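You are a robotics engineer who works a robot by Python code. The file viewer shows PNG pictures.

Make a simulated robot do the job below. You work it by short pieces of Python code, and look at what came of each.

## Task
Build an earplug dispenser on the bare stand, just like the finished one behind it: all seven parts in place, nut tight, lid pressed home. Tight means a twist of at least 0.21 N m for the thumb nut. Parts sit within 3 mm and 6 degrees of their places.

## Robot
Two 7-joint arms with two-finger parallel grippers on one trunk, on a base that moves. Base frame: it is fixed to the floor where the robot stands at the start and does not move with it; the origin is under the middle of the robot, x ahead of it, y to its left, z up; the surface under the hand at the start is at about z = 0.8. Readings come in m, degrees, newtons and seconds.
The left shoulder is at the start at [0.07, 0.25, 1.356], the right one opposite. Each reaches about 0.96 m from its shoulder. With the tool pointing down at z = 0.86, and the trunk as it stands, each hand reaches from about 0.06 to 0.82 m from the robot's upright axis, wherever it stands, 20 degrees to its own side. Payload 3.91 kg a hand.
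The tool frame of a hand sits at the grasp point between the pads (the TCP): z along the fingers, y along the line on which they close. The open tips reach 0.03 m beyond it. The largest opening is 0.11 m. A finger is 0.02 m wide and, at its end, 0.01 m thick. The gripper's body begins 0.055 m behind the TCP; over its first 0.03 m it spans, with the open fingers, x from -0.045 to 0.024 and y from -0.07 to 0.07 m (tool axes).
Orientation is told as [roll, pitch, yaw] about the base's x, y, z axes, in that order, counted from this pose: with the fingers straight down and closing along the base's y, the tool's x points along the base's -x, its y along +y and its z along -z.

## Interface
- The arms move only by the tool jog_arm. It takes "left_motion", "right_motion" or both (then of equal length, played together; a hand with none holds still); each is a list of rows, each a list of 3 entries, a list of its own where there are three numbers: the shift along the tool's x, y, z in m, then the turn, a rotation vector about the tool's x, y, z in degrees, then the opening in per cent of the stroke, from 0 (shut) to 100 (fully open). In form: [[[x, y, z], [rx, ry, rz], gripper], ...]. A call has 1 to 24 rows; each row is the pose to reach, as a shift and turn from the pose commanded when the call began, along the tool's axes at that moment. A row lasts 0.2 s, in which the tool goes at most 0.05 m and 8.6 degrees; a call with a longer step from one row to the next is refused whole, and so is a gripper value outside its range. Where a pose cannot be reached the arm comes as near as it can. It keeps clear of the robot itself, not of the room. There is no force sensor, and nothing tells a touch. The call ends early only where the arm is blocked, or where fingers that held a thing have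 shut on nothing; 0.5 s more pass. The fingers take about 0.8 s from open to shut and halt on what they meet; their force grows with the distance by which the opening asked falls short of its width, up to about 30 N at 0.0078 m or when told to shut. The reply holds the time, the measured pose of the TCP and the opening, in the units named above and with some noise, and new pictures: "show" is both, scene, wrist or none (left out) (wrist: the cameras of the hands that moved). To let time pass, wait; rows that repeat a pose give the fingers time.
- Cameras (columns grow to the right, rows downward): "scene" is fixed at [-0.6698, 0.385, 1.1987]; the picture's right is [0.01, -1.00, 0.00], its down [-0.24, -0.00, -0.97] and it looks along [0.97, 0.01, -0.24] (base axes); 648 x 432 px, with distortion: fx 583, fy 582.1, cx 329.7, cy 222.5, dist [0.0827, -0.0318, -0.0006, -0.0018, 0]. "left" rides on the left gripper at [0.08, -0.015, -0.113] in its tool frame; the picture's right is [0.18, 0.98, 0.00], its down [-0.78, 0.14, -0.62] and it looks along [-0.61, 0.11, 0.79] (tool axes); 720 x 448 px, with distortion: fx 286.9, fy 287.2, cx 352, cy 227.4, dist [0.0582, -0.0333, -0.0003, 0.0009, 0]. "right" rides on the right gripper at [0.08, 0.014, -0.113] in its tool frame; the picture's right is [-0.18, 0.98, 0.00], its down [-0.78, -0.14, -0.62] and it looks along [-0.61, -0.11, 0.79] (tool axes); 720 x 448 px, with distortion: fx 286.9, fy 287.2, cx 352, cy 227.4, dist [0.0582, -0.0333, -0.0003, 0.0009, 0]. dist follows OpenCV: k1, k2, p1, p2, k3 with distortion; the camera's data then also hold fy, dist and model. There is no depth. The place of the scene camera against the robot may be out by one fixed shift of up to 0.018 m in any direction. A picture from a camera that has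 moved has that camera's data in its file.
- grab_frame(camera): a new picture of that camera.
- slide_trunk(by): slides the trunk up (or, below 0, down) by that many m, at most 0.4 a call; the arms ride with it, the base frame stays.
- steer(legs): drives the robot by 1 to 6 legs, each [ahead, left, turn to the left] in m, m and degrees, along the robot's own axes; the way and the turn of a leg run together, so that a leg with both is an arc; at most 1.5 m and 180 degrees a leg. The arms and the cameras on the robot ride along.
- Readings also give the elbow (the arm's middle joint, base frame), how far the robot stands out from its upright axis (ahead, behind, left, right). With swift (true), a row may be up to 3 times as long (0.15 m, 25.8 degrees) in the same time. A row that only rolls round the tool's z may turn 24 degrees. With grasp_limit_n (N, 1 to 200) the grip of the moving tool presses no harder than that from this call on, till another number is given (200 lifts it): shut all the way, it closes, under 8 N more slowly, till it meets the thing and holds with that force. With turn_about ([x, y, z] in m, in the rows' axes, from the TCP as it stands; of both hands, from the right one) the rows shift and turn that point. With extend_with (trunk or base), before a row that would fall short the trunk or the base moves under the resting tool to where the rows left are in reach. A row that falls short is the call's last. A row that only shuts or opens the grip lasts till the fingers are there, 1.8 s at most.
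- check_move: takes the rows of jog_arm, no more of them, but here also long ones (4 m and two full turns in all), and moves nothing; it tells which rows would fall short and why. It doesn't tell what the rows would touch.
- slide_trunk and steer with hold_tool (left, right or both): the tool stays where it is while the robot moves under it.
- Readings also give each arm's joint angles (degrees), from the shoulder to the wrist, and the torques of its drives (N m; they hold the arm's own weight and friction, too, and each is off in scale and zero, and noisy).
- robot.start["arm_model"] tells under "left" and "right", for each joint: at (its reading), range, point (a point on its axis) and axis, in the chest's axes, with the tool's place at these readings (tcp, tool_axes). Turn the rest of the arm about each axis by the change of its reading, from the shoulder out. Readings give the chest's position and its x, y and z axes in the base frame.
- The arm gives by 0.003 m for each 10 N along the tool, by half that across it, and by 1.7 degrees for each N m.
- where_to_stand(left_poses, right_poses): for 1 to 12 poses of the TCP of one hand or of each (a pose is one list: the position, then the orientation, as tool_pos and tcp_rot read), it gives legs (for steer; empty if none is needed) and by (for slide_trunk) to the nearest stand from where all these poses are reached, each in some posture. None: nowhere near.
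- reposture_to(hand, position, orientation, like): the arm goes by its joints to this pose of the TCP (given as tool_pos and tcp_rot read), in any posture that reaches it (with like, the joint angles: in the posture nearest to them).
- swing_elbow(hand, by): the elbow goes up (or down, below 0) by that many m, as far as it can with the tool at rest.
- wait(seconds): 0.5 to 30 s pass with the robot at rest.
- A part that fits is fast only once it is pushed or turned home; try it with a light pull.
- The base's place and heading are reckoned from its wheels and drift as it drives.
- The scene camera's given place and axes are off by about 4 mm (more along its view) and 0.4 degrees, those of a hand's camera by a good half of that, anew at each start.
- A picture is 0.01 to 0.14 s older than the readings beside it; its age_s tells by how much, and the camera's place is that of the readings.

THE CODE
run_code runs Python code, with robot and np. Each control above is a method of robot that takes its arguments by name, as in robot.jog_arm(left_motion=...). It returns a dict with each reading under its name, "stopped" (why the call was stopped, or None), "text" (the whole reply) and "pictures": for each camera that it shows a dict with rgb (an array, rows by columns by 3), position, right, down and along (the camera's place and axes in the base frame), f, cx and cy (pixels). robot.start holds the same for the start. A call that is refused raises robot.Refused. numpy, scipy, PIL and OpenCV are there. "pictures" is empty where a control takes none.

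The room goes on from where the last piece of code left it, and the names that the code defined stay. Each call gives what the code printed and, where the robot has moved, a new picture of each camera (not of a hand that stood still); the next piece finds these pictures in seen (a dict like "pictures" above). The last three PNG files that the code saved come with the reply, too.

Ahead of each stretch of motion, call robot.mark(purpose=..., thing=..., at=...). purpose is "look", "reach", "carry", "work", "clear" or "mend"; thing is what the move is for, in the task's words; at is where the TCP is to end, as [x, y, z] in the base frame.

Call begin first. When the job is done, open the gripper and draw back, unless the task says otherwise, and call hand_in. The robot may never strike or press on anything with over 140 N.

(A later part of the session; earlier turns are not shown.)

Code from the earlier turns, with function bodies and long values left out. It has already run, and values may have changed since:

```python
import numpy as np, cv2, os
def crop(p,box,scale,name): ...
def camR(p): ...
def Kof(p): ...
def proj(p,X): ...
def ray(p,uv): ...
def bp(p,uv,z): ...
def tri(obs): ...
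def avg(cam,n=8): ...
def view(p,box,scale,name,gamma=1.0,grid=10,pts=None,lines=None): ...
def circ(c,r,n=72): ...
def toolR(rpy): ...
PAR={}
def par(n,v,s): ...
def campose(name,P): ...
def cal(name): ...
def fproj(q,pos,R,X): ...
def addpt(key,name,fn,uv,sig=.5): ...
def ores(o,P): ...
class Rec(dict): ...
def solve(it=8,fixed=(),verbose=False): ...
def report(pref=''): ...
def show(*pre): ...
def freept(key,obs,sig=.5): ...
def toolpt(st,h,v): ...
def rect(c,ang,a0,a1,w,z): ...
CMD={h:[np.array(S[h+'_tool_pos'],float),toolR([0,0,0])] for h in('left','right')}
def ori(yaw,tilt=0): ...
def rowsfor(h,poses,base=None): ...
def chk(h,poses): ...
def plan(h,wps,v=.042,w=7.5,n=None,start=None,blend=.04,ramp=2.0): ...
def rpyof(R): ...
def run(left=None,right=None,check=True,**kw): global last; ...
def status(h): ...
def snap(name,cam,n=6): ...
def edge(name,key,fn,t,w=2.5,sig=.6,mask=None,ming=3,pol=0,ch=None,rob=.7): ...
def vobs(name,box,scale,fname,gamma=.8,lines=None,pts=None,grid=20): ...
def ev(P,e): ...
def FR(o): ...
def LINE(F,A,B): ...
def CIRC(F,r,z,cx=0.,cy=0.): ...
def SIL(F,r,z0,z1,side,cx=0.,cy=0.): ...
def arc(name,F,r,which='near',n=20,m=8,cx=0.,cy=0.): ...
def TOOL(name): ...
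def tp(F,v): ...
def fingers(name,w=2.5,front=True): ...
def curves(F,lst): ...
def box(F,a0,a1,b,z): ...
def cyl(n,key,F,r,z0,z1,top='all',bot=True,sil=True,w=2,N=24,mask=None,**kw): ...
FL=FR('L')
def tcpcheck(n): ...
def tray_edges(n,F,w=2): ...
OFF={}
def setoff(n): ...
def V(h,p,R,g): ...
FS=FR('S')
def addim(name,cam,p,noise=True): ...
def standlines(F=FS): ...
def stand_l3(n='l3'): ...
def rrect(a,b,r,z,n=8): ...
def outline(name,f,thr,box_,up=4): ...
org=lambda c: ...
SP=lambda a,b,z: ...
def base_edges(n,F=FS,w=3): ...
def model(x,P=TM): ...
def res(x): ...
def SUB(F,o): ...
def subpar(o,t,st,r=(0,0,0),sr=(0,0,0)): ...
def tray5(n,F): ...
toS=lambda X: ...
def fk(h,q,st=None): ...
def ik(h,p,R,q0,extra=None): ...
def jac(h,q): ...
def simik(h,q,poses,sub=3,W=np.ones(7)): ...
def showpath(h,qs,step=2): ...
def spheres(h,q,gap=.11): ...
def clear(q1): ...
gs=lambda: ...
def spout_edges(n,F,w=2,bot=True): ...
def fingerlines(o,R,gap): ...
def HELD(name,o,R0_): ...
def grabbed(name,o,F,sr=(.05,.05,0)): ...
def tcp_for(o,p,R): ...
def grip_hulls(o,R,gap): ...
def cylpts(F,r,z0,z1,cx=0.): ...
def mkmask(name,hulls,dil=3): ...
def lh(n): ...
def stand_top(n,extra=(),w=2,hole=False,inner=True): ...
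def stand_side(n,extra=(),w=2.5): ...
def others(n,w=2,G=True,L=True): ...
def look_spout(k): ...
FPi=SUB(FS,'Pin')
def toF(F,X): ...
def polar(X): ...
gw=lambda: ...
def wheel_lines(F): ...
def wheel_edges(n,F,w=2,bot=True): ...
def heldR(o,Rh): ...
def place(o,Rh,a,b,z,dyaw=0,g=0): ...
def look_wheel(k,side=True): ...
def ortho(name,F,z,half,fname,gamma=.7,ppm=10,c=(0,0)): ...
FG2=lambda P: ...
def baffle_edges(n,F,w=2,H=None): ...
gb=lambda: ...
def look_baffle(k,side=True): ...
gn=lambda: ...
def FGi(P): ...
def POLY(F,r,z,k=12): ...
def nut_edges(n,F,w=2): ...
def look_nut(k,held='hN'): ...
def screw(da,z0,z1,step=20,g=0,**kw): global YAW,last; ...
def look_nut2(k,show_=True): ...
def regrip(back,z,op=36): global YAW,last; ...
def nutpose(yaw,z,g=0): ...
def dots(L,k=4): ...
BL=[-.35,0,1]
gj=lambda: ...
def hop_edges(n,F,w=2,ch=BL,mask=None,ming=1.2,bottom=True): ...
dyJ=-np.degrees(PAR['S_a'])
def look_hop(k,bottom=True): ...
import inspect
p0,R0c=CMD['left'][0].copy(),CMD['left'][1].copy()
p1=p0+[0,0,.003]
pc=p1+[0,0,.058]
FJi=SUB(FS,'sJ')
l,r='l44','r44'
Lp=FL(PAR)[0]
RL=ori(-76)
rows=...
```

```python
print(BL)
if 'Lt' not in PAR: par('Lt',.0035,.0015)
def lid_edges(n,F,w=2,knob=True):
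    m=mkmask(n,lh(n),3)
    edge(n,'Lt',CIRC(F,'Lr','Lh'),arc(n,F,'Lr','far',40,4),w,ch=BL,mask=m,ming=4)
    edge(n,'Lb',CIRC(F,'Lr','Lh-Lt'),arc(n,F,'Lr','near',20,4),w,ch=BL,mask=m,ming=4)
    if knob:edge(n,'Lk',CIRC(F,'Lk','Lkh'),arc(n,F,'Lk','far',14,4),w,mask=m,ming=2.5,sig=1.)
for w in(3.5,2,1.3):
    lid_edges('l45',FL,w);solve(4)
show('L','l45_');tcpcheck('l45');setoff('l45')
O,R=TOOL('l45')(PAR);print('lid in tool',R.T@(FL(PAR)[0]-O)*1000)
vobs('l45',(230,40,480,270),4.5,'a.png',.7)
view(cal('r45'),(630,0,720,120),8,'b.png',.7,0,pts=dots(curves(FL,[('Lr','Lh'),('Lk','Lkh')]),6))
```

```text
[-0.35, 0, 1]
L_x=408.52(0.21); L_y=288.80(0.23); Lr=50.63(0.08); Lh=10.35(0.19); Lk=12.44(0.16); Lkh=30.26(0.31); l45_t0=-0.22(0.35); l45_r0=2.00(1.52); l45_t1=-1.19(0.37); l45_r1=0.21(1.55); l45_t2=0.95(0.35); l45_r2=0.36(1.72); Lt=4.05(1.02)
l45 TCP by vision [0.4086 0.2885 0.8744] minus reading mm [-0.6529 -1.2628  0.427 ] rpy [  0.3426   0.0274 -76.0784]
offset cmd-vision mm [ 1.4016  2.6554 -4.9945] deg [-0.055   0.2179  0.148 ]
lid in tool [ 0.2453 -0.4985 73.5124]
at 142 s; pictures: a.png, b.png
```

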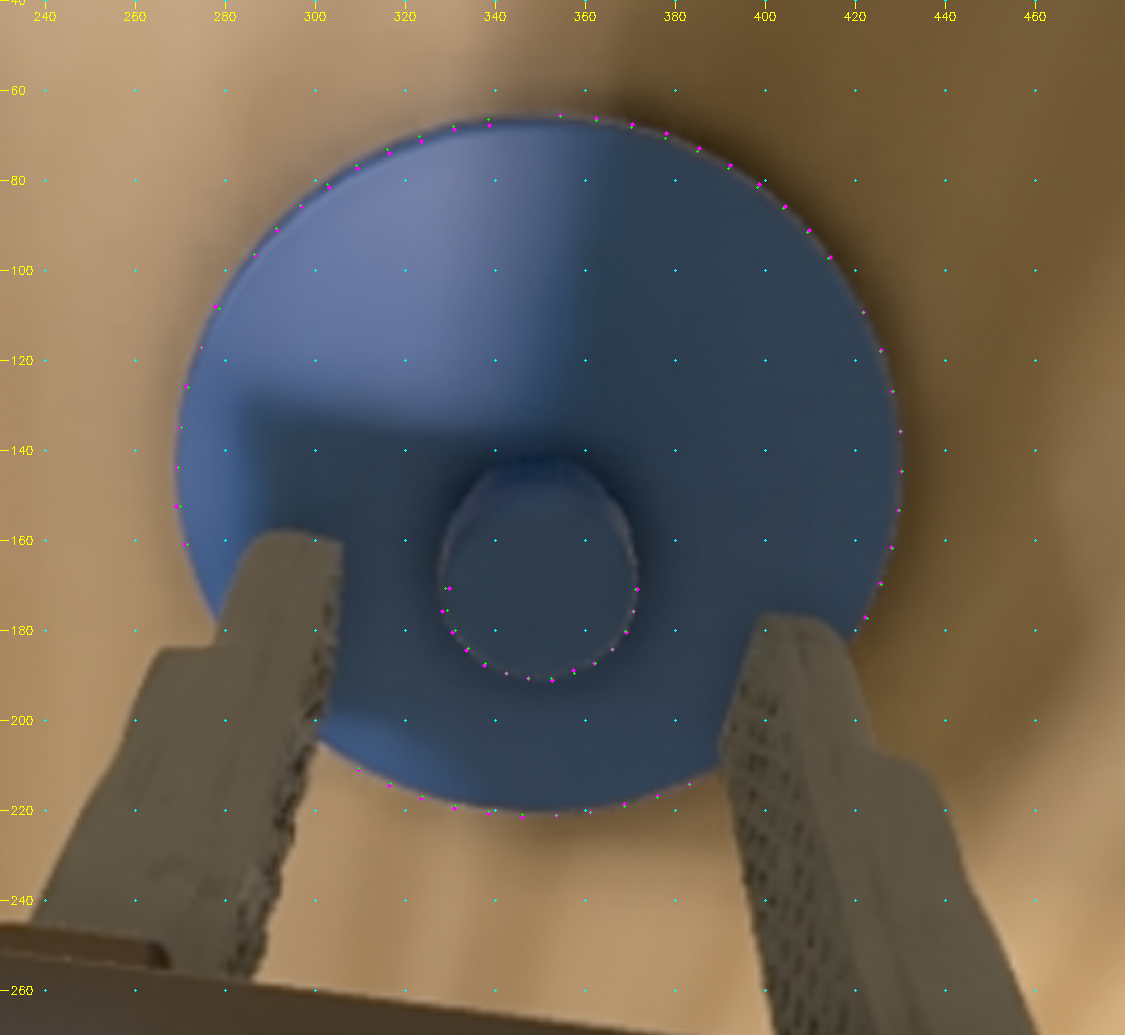

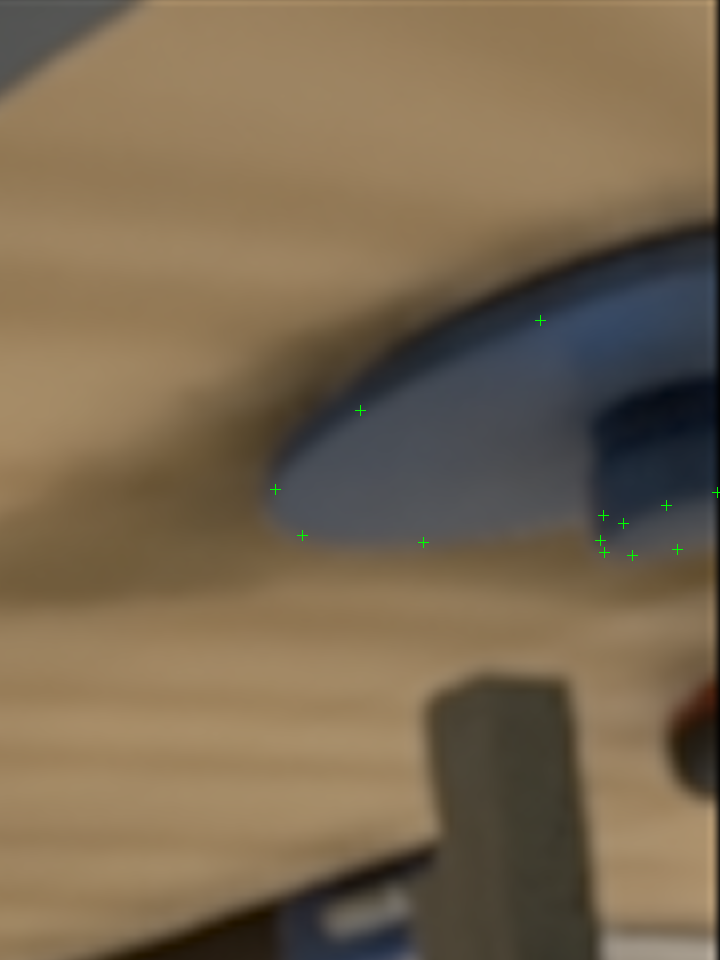

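```python
Lp=FL(PAR)[0]
g=V('left',Lp+[0,0,.0428],RL,38)
rows=plan('left',[g],v=.014,ramp=1.5)+[(g[0],g[1],0)]
run(left=rows,grasp_limit_n=30)
snap('l46','left',10);snap('r46','right',10)
subpar('tL46',[0,0,0],(.001,.001,0));FL46=SUB(FL,'tL46')
for w in(3.5,2,1.3):
    lid_edges('l46',FL46,w);solve(4)
show('L','tL46','l46_');tcpcheck('l46')
O,R=TOOL('l46')(PAR);print('lid in tool',R.T@(FL46(PAR)[0]-O)*1000)
vobs('l46',(230,40,480,270),4.5,'a.png',.7)
view(cal('r46'),(630,0,720,120),8,'b.png',.7,0,pts=dots(curves(FL46,[('Lr','Lh'),('Lk','Lkh')]),6))
```

```text
rows 5 t 144.1 stopped None
left pos [0.4096, 0.2901, 0.8412] err mm [-0.3 -1.4  2.5] rot [-0.3, -0.1, -75.9] cmd [ -0.22  -0.   -75.85] gap 0.0242 
   q [67.8, 54.5, -117.4, 111.3, 56.3, -55.1, -5.0] tq [16.51, 5.34, 5.74, 4.95, 0.12, -0.1, -0.14]
l46 mount by reading [  78.5914  -16.2824 -115.5537] by cmd [  77.575   -16.7181 -117.9171]
r46 mount by reading [  80.404    12.842  -115.0628] by cmd [  79.1677   15.0955 -113.9822]
L_x=408.51(0.21); L_y=288.77(0.23); Lr=50.64(0.08); Lh=10.35(0.19); Lk=12.49(0.14); Lkh=30.33(0.28); Lt=2.88(0.76); l46_t0=0.11(0.52); l46_r0=-0.47(1.62); l46_t1=-0.21(0.46); l46_r1=-0.19(1.68); l46_t2=0.04(0.40); l46_r2=-0.24(1.73); tL46_x=-0.12(0.59); tL46_y=-0.47(0.58); tL46_z=0.00(0.00); tL46_rx=0.00(0.00); tL46_ry=0.00(0.00); tL46_rz=0.00(0.00)
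l46 TCP by vision [0.4086 0.2884 0.8443] minus reading mm [-1.0389 -1.713   3.1051] rpy [ -0.2046  -0.124  -76.003 ]
lid in tool [ 0.0488 -0.0274 43.3956]
at 144 s; pictures: scene, left, a.png, b.png
```

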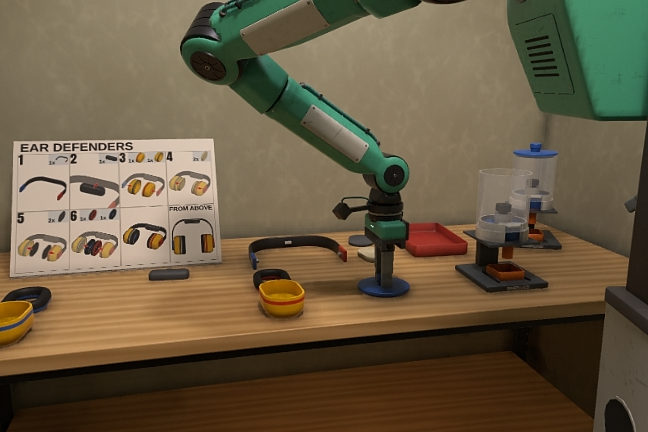

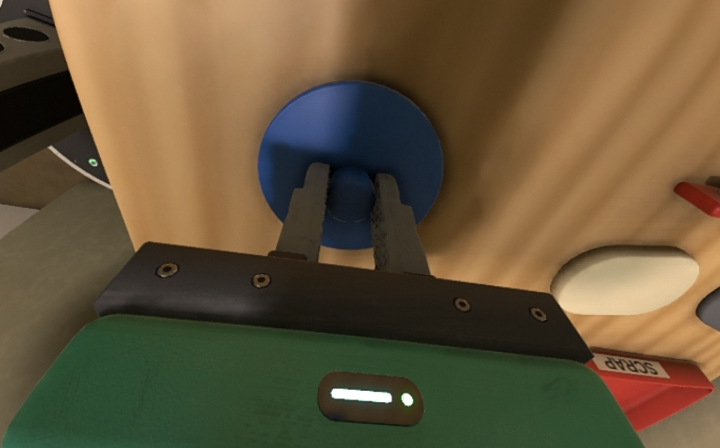

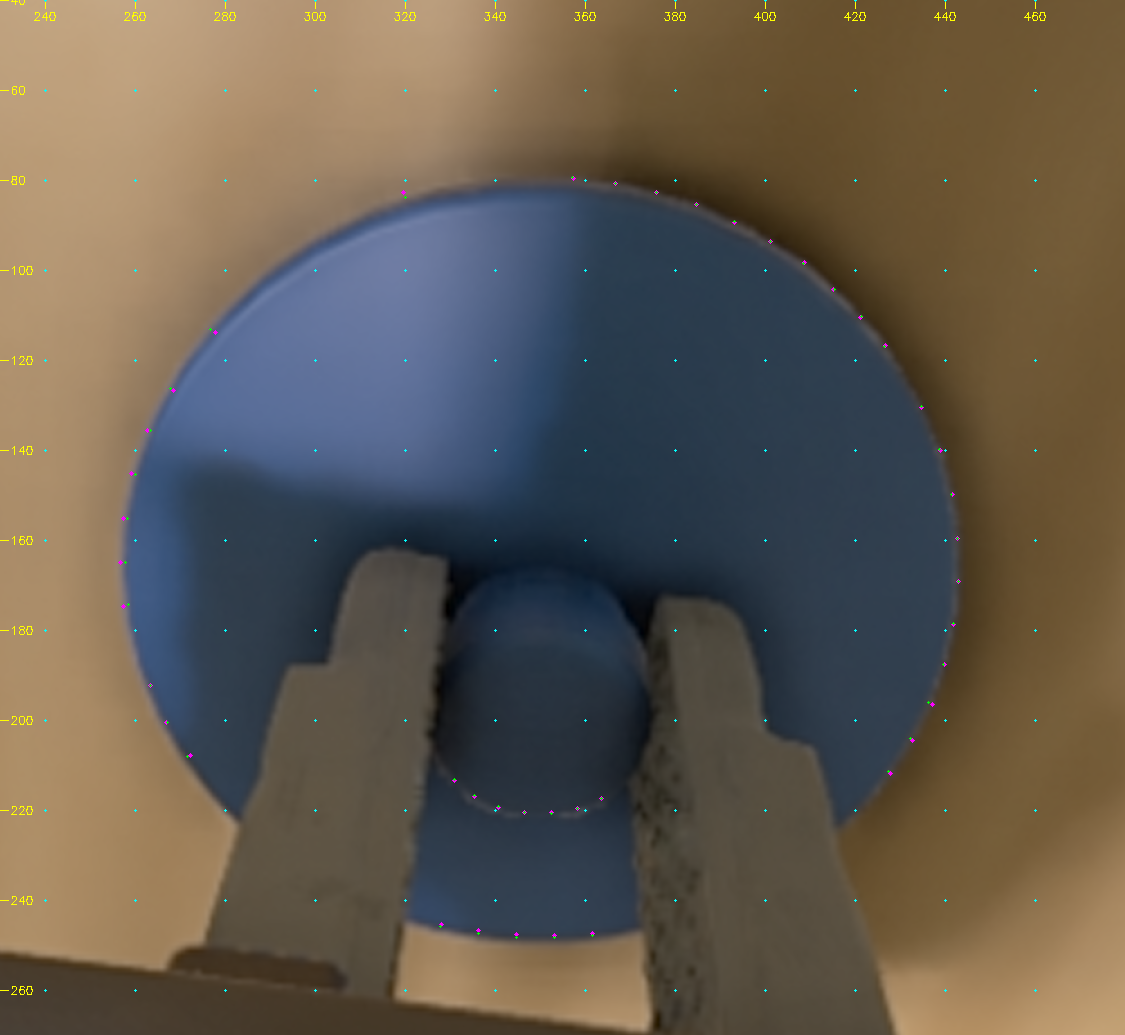

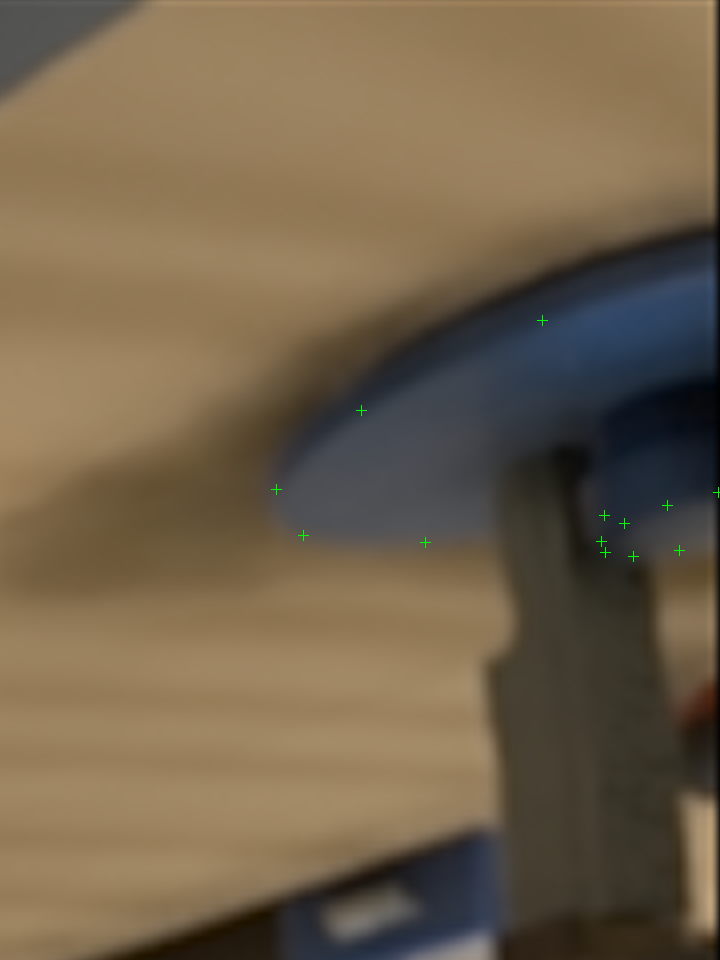

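```python
RhL=grabbed('l46','hL',FL46,sr=(.02,.02,0))
setoff('l46');O,R=TOOL('l46')(PAR)
w1=V('left',O+[0,0,.06],R,0)
setoff('l44');OFF['left']=(np.array([.0012,.0012,-.0045]),OFF['left'][1])
w2=V('left',[.434,.195,.8009+.256+.0434],R,0)
w3=place('hL',RhL,.0005,.0005,.256,dyJ);w4=place('hL',RhL,.0005,.0005,.234,dyJ)
robot.mark(purpose='carry',thing='lid',at=[float(x) for x in SP(0,0,.215+.0434)])
rows=plan('left',[w1,w2,w3,w4],v=.036,blend=.04)
for p,R_,g in rows:
    s=toS(p-OFF['left'][0])[0];print(round(np.hypot(s[0],s[1]),3),round(s[2]-.0434,3),rpyof(R_))
    assert np.hypot(s[0],s[1])>.13 or s[2]-.0434>.232
run(left=rows)
snap('l47','left',10);snap('r47','right',10);snap('s47','scene',10)
F=HELD('l47','hL',RhL)
view(cal('l47'),(230,0,480,270),4.2,'a.png',.8,pts=dots(curves(F,[('Lr','Lh')]),4)+dots(curves(FJi,[('Jr','Jh')]),4))
view(cal('r47'),(460,150,660,300),6,'b.png',.8,0)
view(cal('s47'),(450,110,570,230),9,'c.png',.8,0)
```

```text
offset cmd-vision mm [ 1.3629  3.0637 -5.5864] deg [0.1151 0.0497 0.151 ]
offset cmd-vision mm [ 1.5344  2.29   -3.3851] deg [ 0.0569 -0.1062  0.0688]
0.253 0.008 [ -0.2247  -0.0003 -75.852 ]
0.252 0.034 [ -0.2247  -0.0003 -75.852 ]
0.247 0.068 [ -0.2184  -0.0047 -75.8558]
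0.232 0.099 [ -0.1967  -0.0197 -75.8689]
0.217 0.131 [ -0.1749  -0.0347 -75.882 ]
0.201 0.162 [ -0.1531  -0.0496 -75.8951]
0.185 0.193 [ -0.1312  -0.0646 -75.9082]
0.169 0.225 [ -0.1094  -0.0796 -75.9214]
0.148 0.247 [ -0.0877  -0.0945 -75.9344]
0.119 0.256 [ -0.0877  -0.0945 -75.9361]
0.084 0.256 [ -0.0877  -0.0945 -75.9377]
0.049 0.256 [ -0.0877  -0.0945 -75.9393]
0.014 0.256 [ -0.0877  -0.0945 -75.9409]
0.001 0.243 [ -0.0877  -0.0945 -75.9415]
0.001 0.234 [ -0.0877  -0.0945 -75.9415]
rows 15 t 148.1 stopped None
left pos [0.478, 0.0473, 1.0768] err mm [-0.3 -1.6  3. ] rot [-0.3, 0.0, -75.9] cmd [ -0.09  -0.09 -75.94] gap 0.0242 
   q [88.0, 26.2, -101.3, 112.4, 83.8, -79.3, 11.0] tq [23.91, 1.33, 8.84, 2.28, 0.1, 0.0, -0.2]
l47 mount by reading [  79.8112  -15.8166 -114.8188] by cmd [  78.1067  -16.1598 -117.9993]
r47 mount by reading [  80.4788   12.3819 -114.1807] by cmd [  79.7227   14.0317 -113.5696]
at 148 s; pictures: scene, left, a.png, b.png, c.png
```

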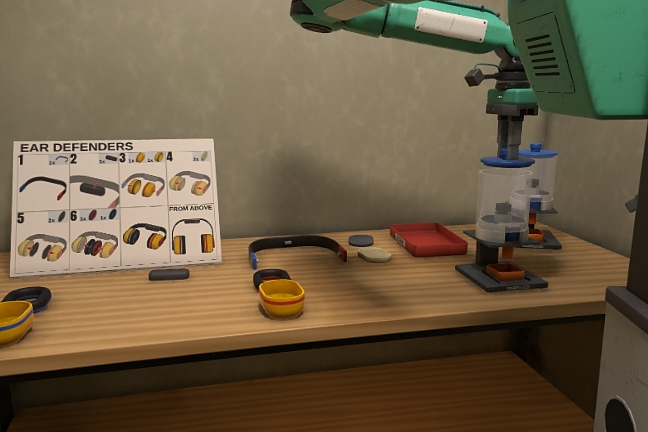

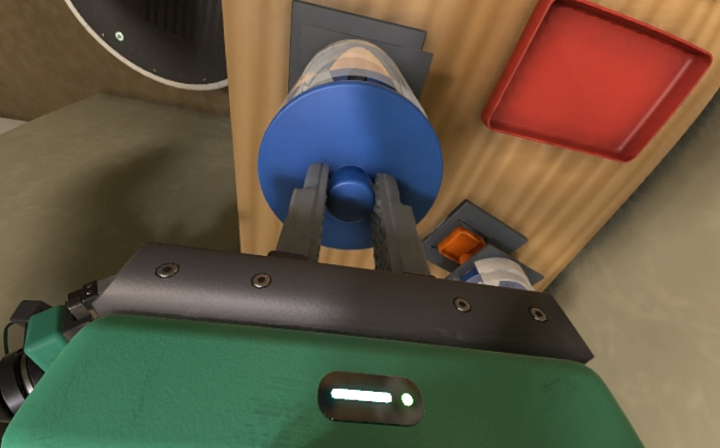

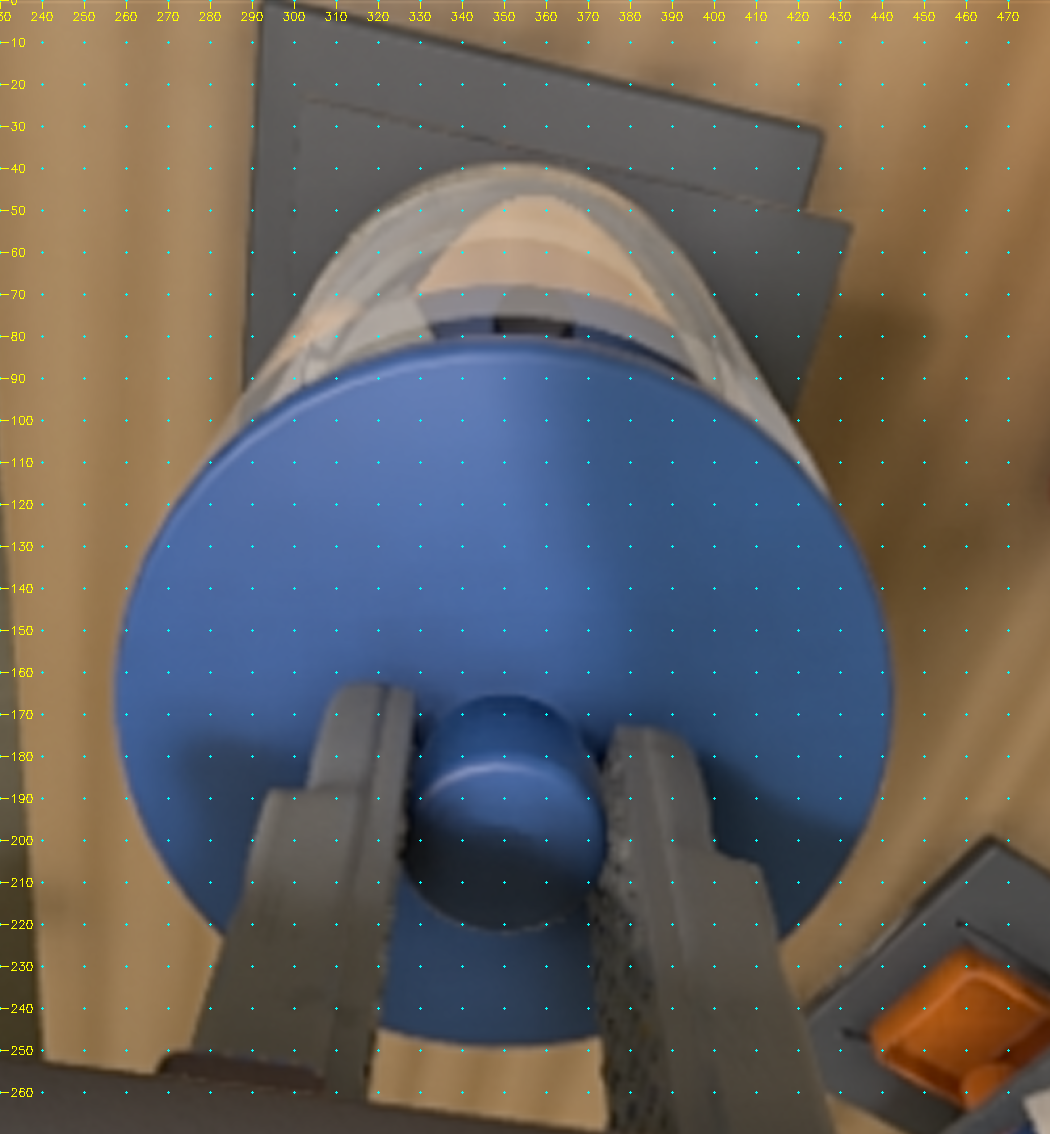

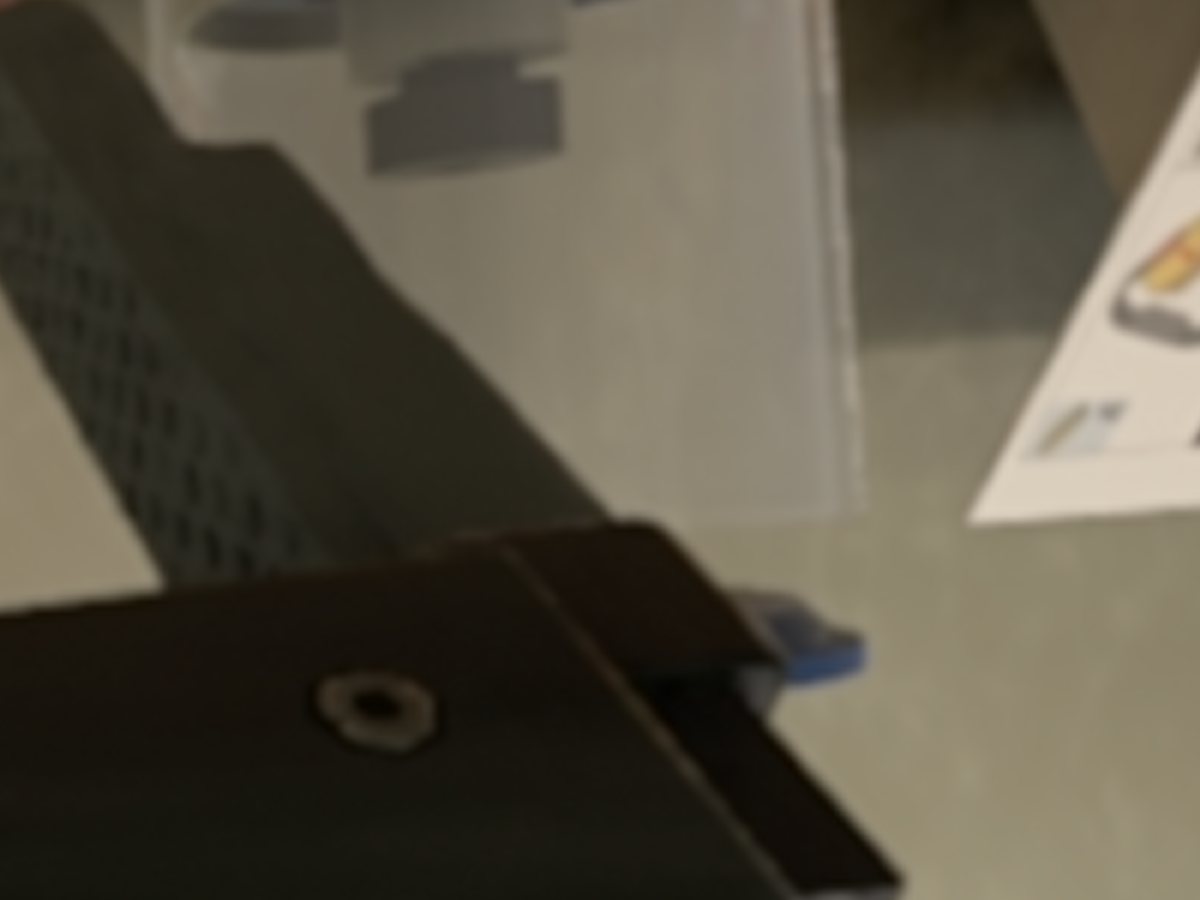

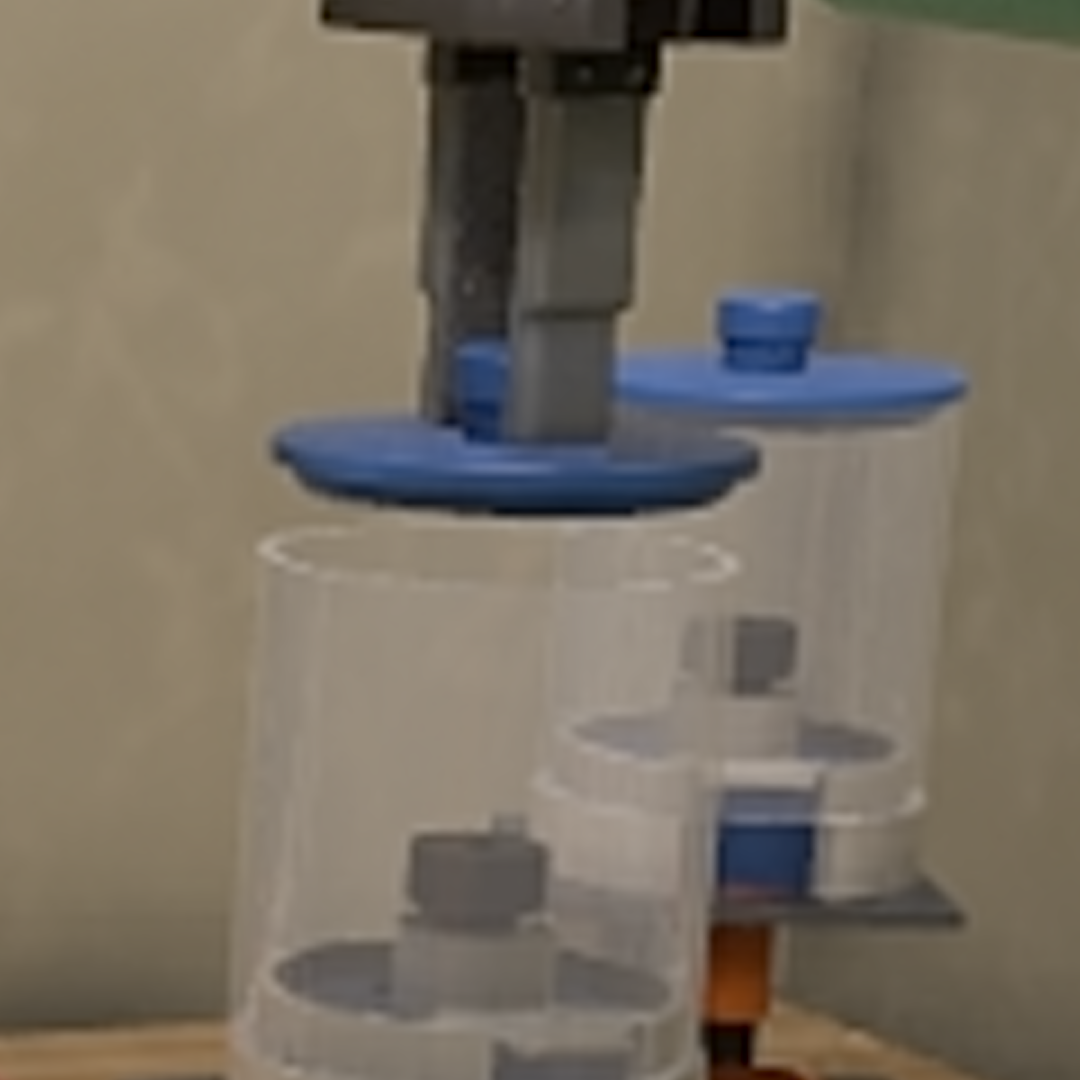

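```python
def look_lid(k,take=True):
    l,r,s=f'l{k}',f'r{k}',f's{k}';o=f'hL{k}'
    if take:snap(l,'left',10);snap(r,'right',10);snap(s,'scene',10)
    subpar(o,[PAR['hL_'+a] for a in'xyz'],(.0007,.0002,.0015),r=[PAR['hL_r'+a] for a in'xyz'],sr=(.01,.01,0));FH=HELD(l,o,RhL)
    for w in(3,1.5,1.2):
        ex=[cylpts(FH,'Lr',0,'Lh')]
        O,R=FGi(PAR);bl=O+np.array([[x,y,z] for x,y in[(0,0),(.0265,.0315),(.0265,-.0315),(.044,.0145),(.044,-.0145),(.036,.022),(.036,-.022)] for z in(0,.003)])@R.T
        ex2=[cylpts(FGi,'Gr',0,'Gh'),bl,cylpts(FS,'Nr',.14,.158)]
        stand_top(l,ex+ex2,w);hop_edges(l,FJi,w,bottom=False,mask=mkmask(l,ex,3));lid_edges(l,FH,w);stand_side(r,ex2+lh(l)+[cylpts(FPi,'Pr',0,.03)],w)
        solve(4)
    show(l+'_','hL_',o+'_');tcpcheck(l)
    for F in(HELD(l,'hL',RhL),FH):
        O,R=F(PAR);print('lid bottom',toS(O)*1000,'disc top',toS(tp(F,[0,0,'Lh'])(PAR))*1000,'axis',np.degrees(FS(PAR)[1].T@R[:,2])[:2])
    print('rim',toS(tp(FJi,[0,0,'Jh'])(PAR))*1000)
    vobs(l,(230,0,480,270),4.2,'a.png',.8)
    view(cal(r),(540,200,640,290),10,'b.png',.8,0,pts=dots(curves(FH,[('Lr','Lh')]),2)+dots(curves(FJi,[('Jr','Jh')]),2))
    view(cal(s),(450,110,570,230),9,'c.png',.8,0)
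    return FH
FH=look_lid(47,False);setoff('l47')
print(type(dots(curves(FH,[('Lr','Lh')]),2)))
```

```text
hL_x=0.05(3.00); hL_y=-0.03(3.00); hL_z=43.40(2.00); hL_rx=0.00(20.00); hL_ry=0.00(20.00); hL_rz=0.00(0.00); l47_t0=0.42(0.38); l47_r0=-1.91(1.11); l47_t1=0.26(0.37); l47_r1=0.53(1.34); l47_t2=0.38(0.48); l47_r2=0.45(1.48); hL47_x=0.04(0.20); hL47_y=-0.38(0.08); hL47_z=43.68(0.39); hL47_rx=4.92(5.38); hL47_ry=4.99(6.27); hL47_rz=0.00(0.00)
l47 TCP by vision [0.4775 0.0465 1.0792] minus reading mm [-0.4901 -0.8338  2.381 ] rpy [ -0.1877  -0.0043 -76.1346]
lid bottom [[  0.6146  -0.7625 234.8676]] disc top [[  0.6116  -0.7841 245.1923]] axis [-0.0167 -0.1198]
lid bottom [[  0.2631  -0.7731 234.5856]] disc top [[  0.2979  -0.8564 244.91  ]] axis [ 0.1929 -0.4623]
rim [[  0.4559   0.4197 220.8241]]
offset cmd-vision mm [ 0.811   2.4593 -5.376 ] deg [-0.0635 -0.1188  0.1932]
<class 'numpy.ndarray'>
at 148 s; pictures: a.png, b.png, c.png
```

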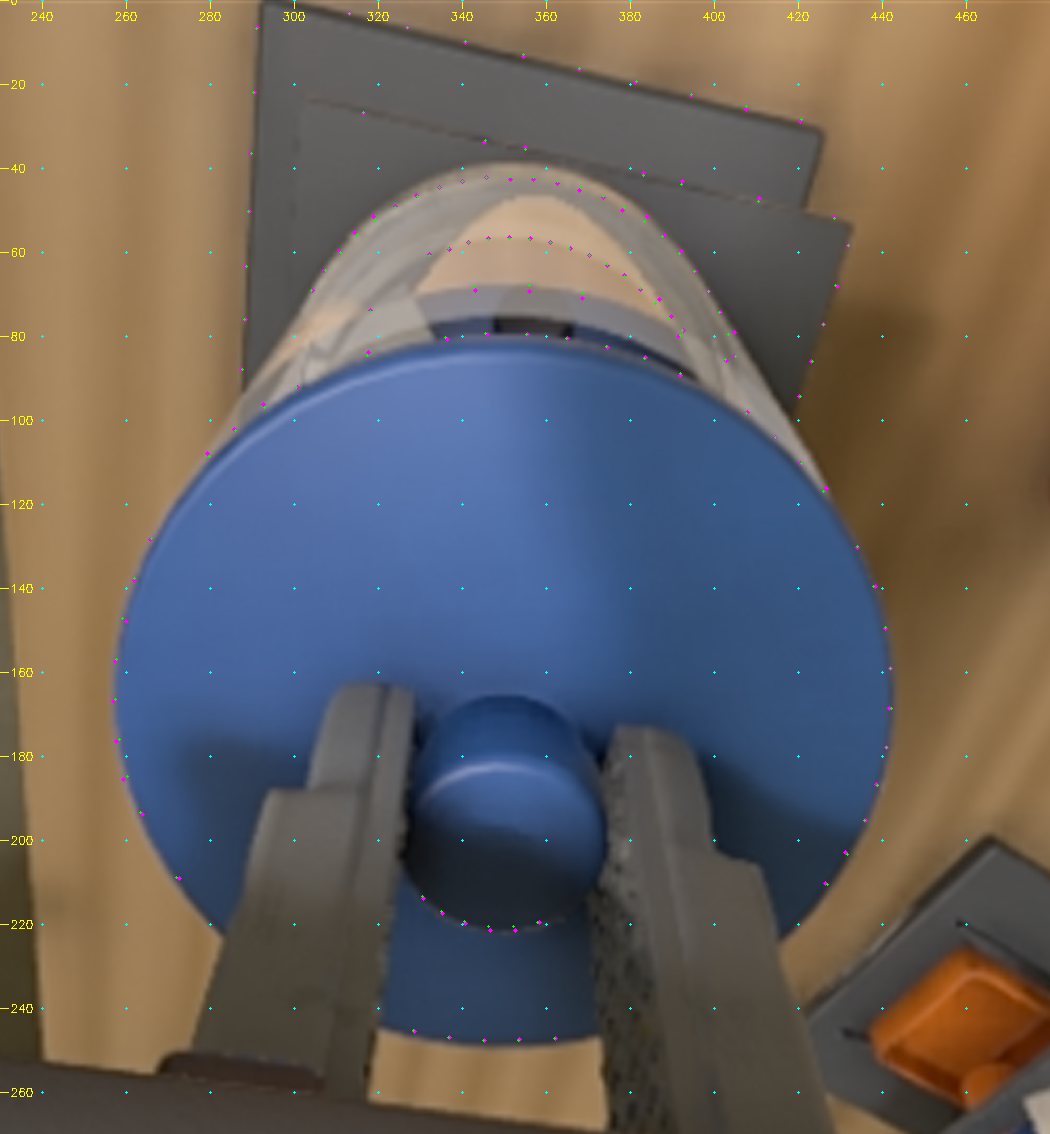

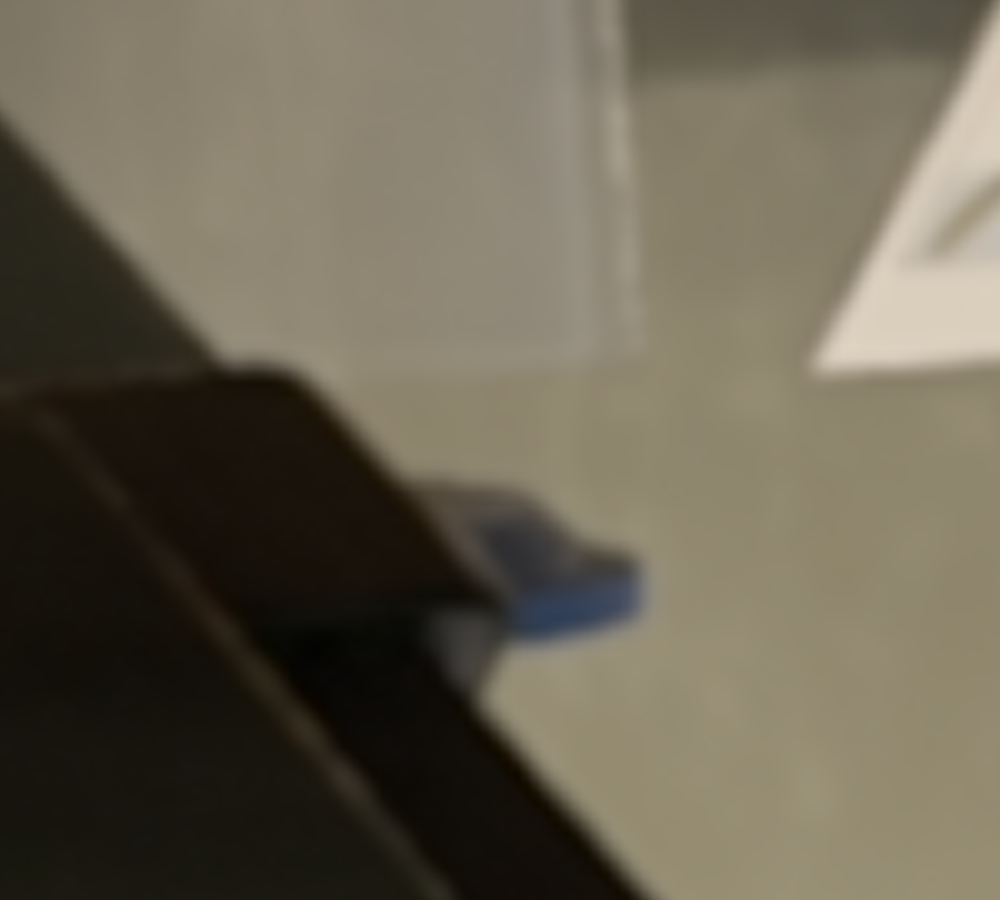

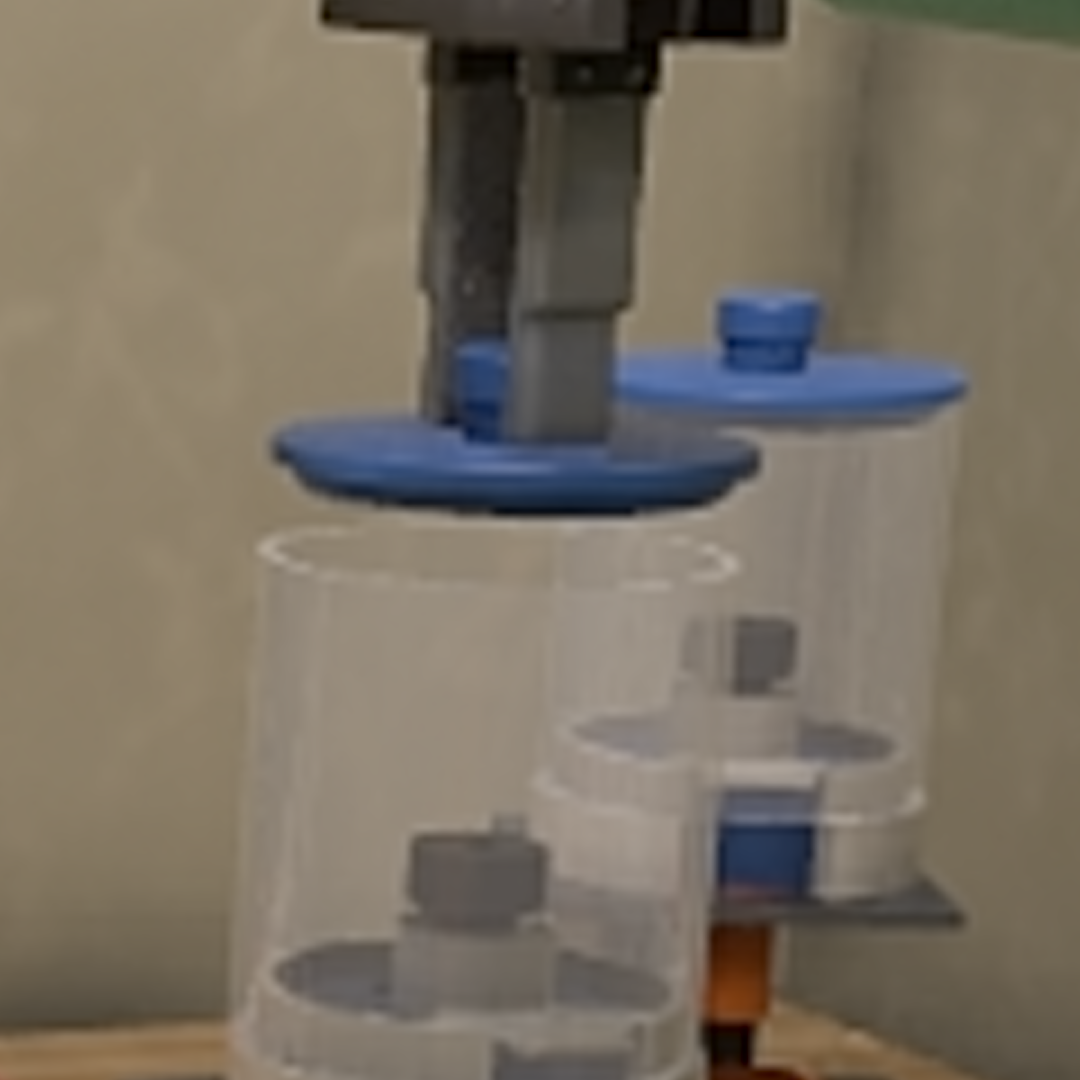

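```python
PAR['hL_y']=-.0003
src=inspect.getsource(look_lid).replace("dots(curves(FH,[('Lr','Lh')]),2)+dots(curves(FJi,[('Jr','Jh')]),2)","np.vstack([dots(curves(FH,[('Lr','Lh')]),3),dots(curves(FJi,[('Jr','Jh')]),3)])");exec(src)
run(left=[place('hL',RhL,.0004,.0001,z,dyJ) for z in (.231,.226,.221,.217,.214)])
FH=look_lid(48)
```

```text
rows 5 t 149.5 stopped None
left pos [0.4765, 0.048, 1.0585] err mm [-1.7 -1.9  5.6] rot [0.1, -0.2, -76.0] cmd [ -0.1   -0.21 -75.82] gap 0.0242 
   q [86.2, 26.2, -102.4, 111.9, 81.3, -78.1, 11.0] tq [20.32, 1.88, 5.08, 1.65, -0.04, 0.12, -0.15]
l48 mount by reading [  79.7746  -15.0584 -114.2056] by cmd [  78.3677  -17.2918 -119.7263]
r48 mount by reading [  80.3546   13.0643 -112.9506] by cmd [  80.344    14.5679 -112.4895]
hL_x=0.05(3.00); hL_y=-0.30(3.00); hL_z=43.40(2.00); hL_rx=0.00(20.00); hL_ry=0.00(20.00); hL_rz=0.00(0.00); l48_t0=0.30(0.39); l48_r0=0.18(1.26); l48_t1=0.10(0.39); l48_r1=0.76(1.38); l48_t2=0.13(0.47); l48_r2=0.28(1.49); hL48_x=-0.65(0.20); hL48_y=-0.14(0.08); hL48_z=44.17(0.38); hL48_rx=10.87(5.17); hL48_ry=13.09(5.99); hL48_rz=0.00(0.00)
l48 TCP by vision [0.4765 0.0476 1.0602] minus reading mm [-0.0104 -0.3891  1.7188] rpy [  0.1507  -0.1461 -76.1624]
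lid bottom [[ -0.1063   0.4692 215.8956]] disc top [[ -0.1704   0.4731 226.2345]] axis [-0.3553  0.0217]
lid bottom [[  0.0601  -0.2267 215.1185]] disc top [[  0.1003  -0.3645 225.4566]] axis [ 0.2226 -0.7635]
rim [[  0.4597   0.4107 220.7962]]
at 150 s; pictures: scene, left, a.png, b.png, c.png
```

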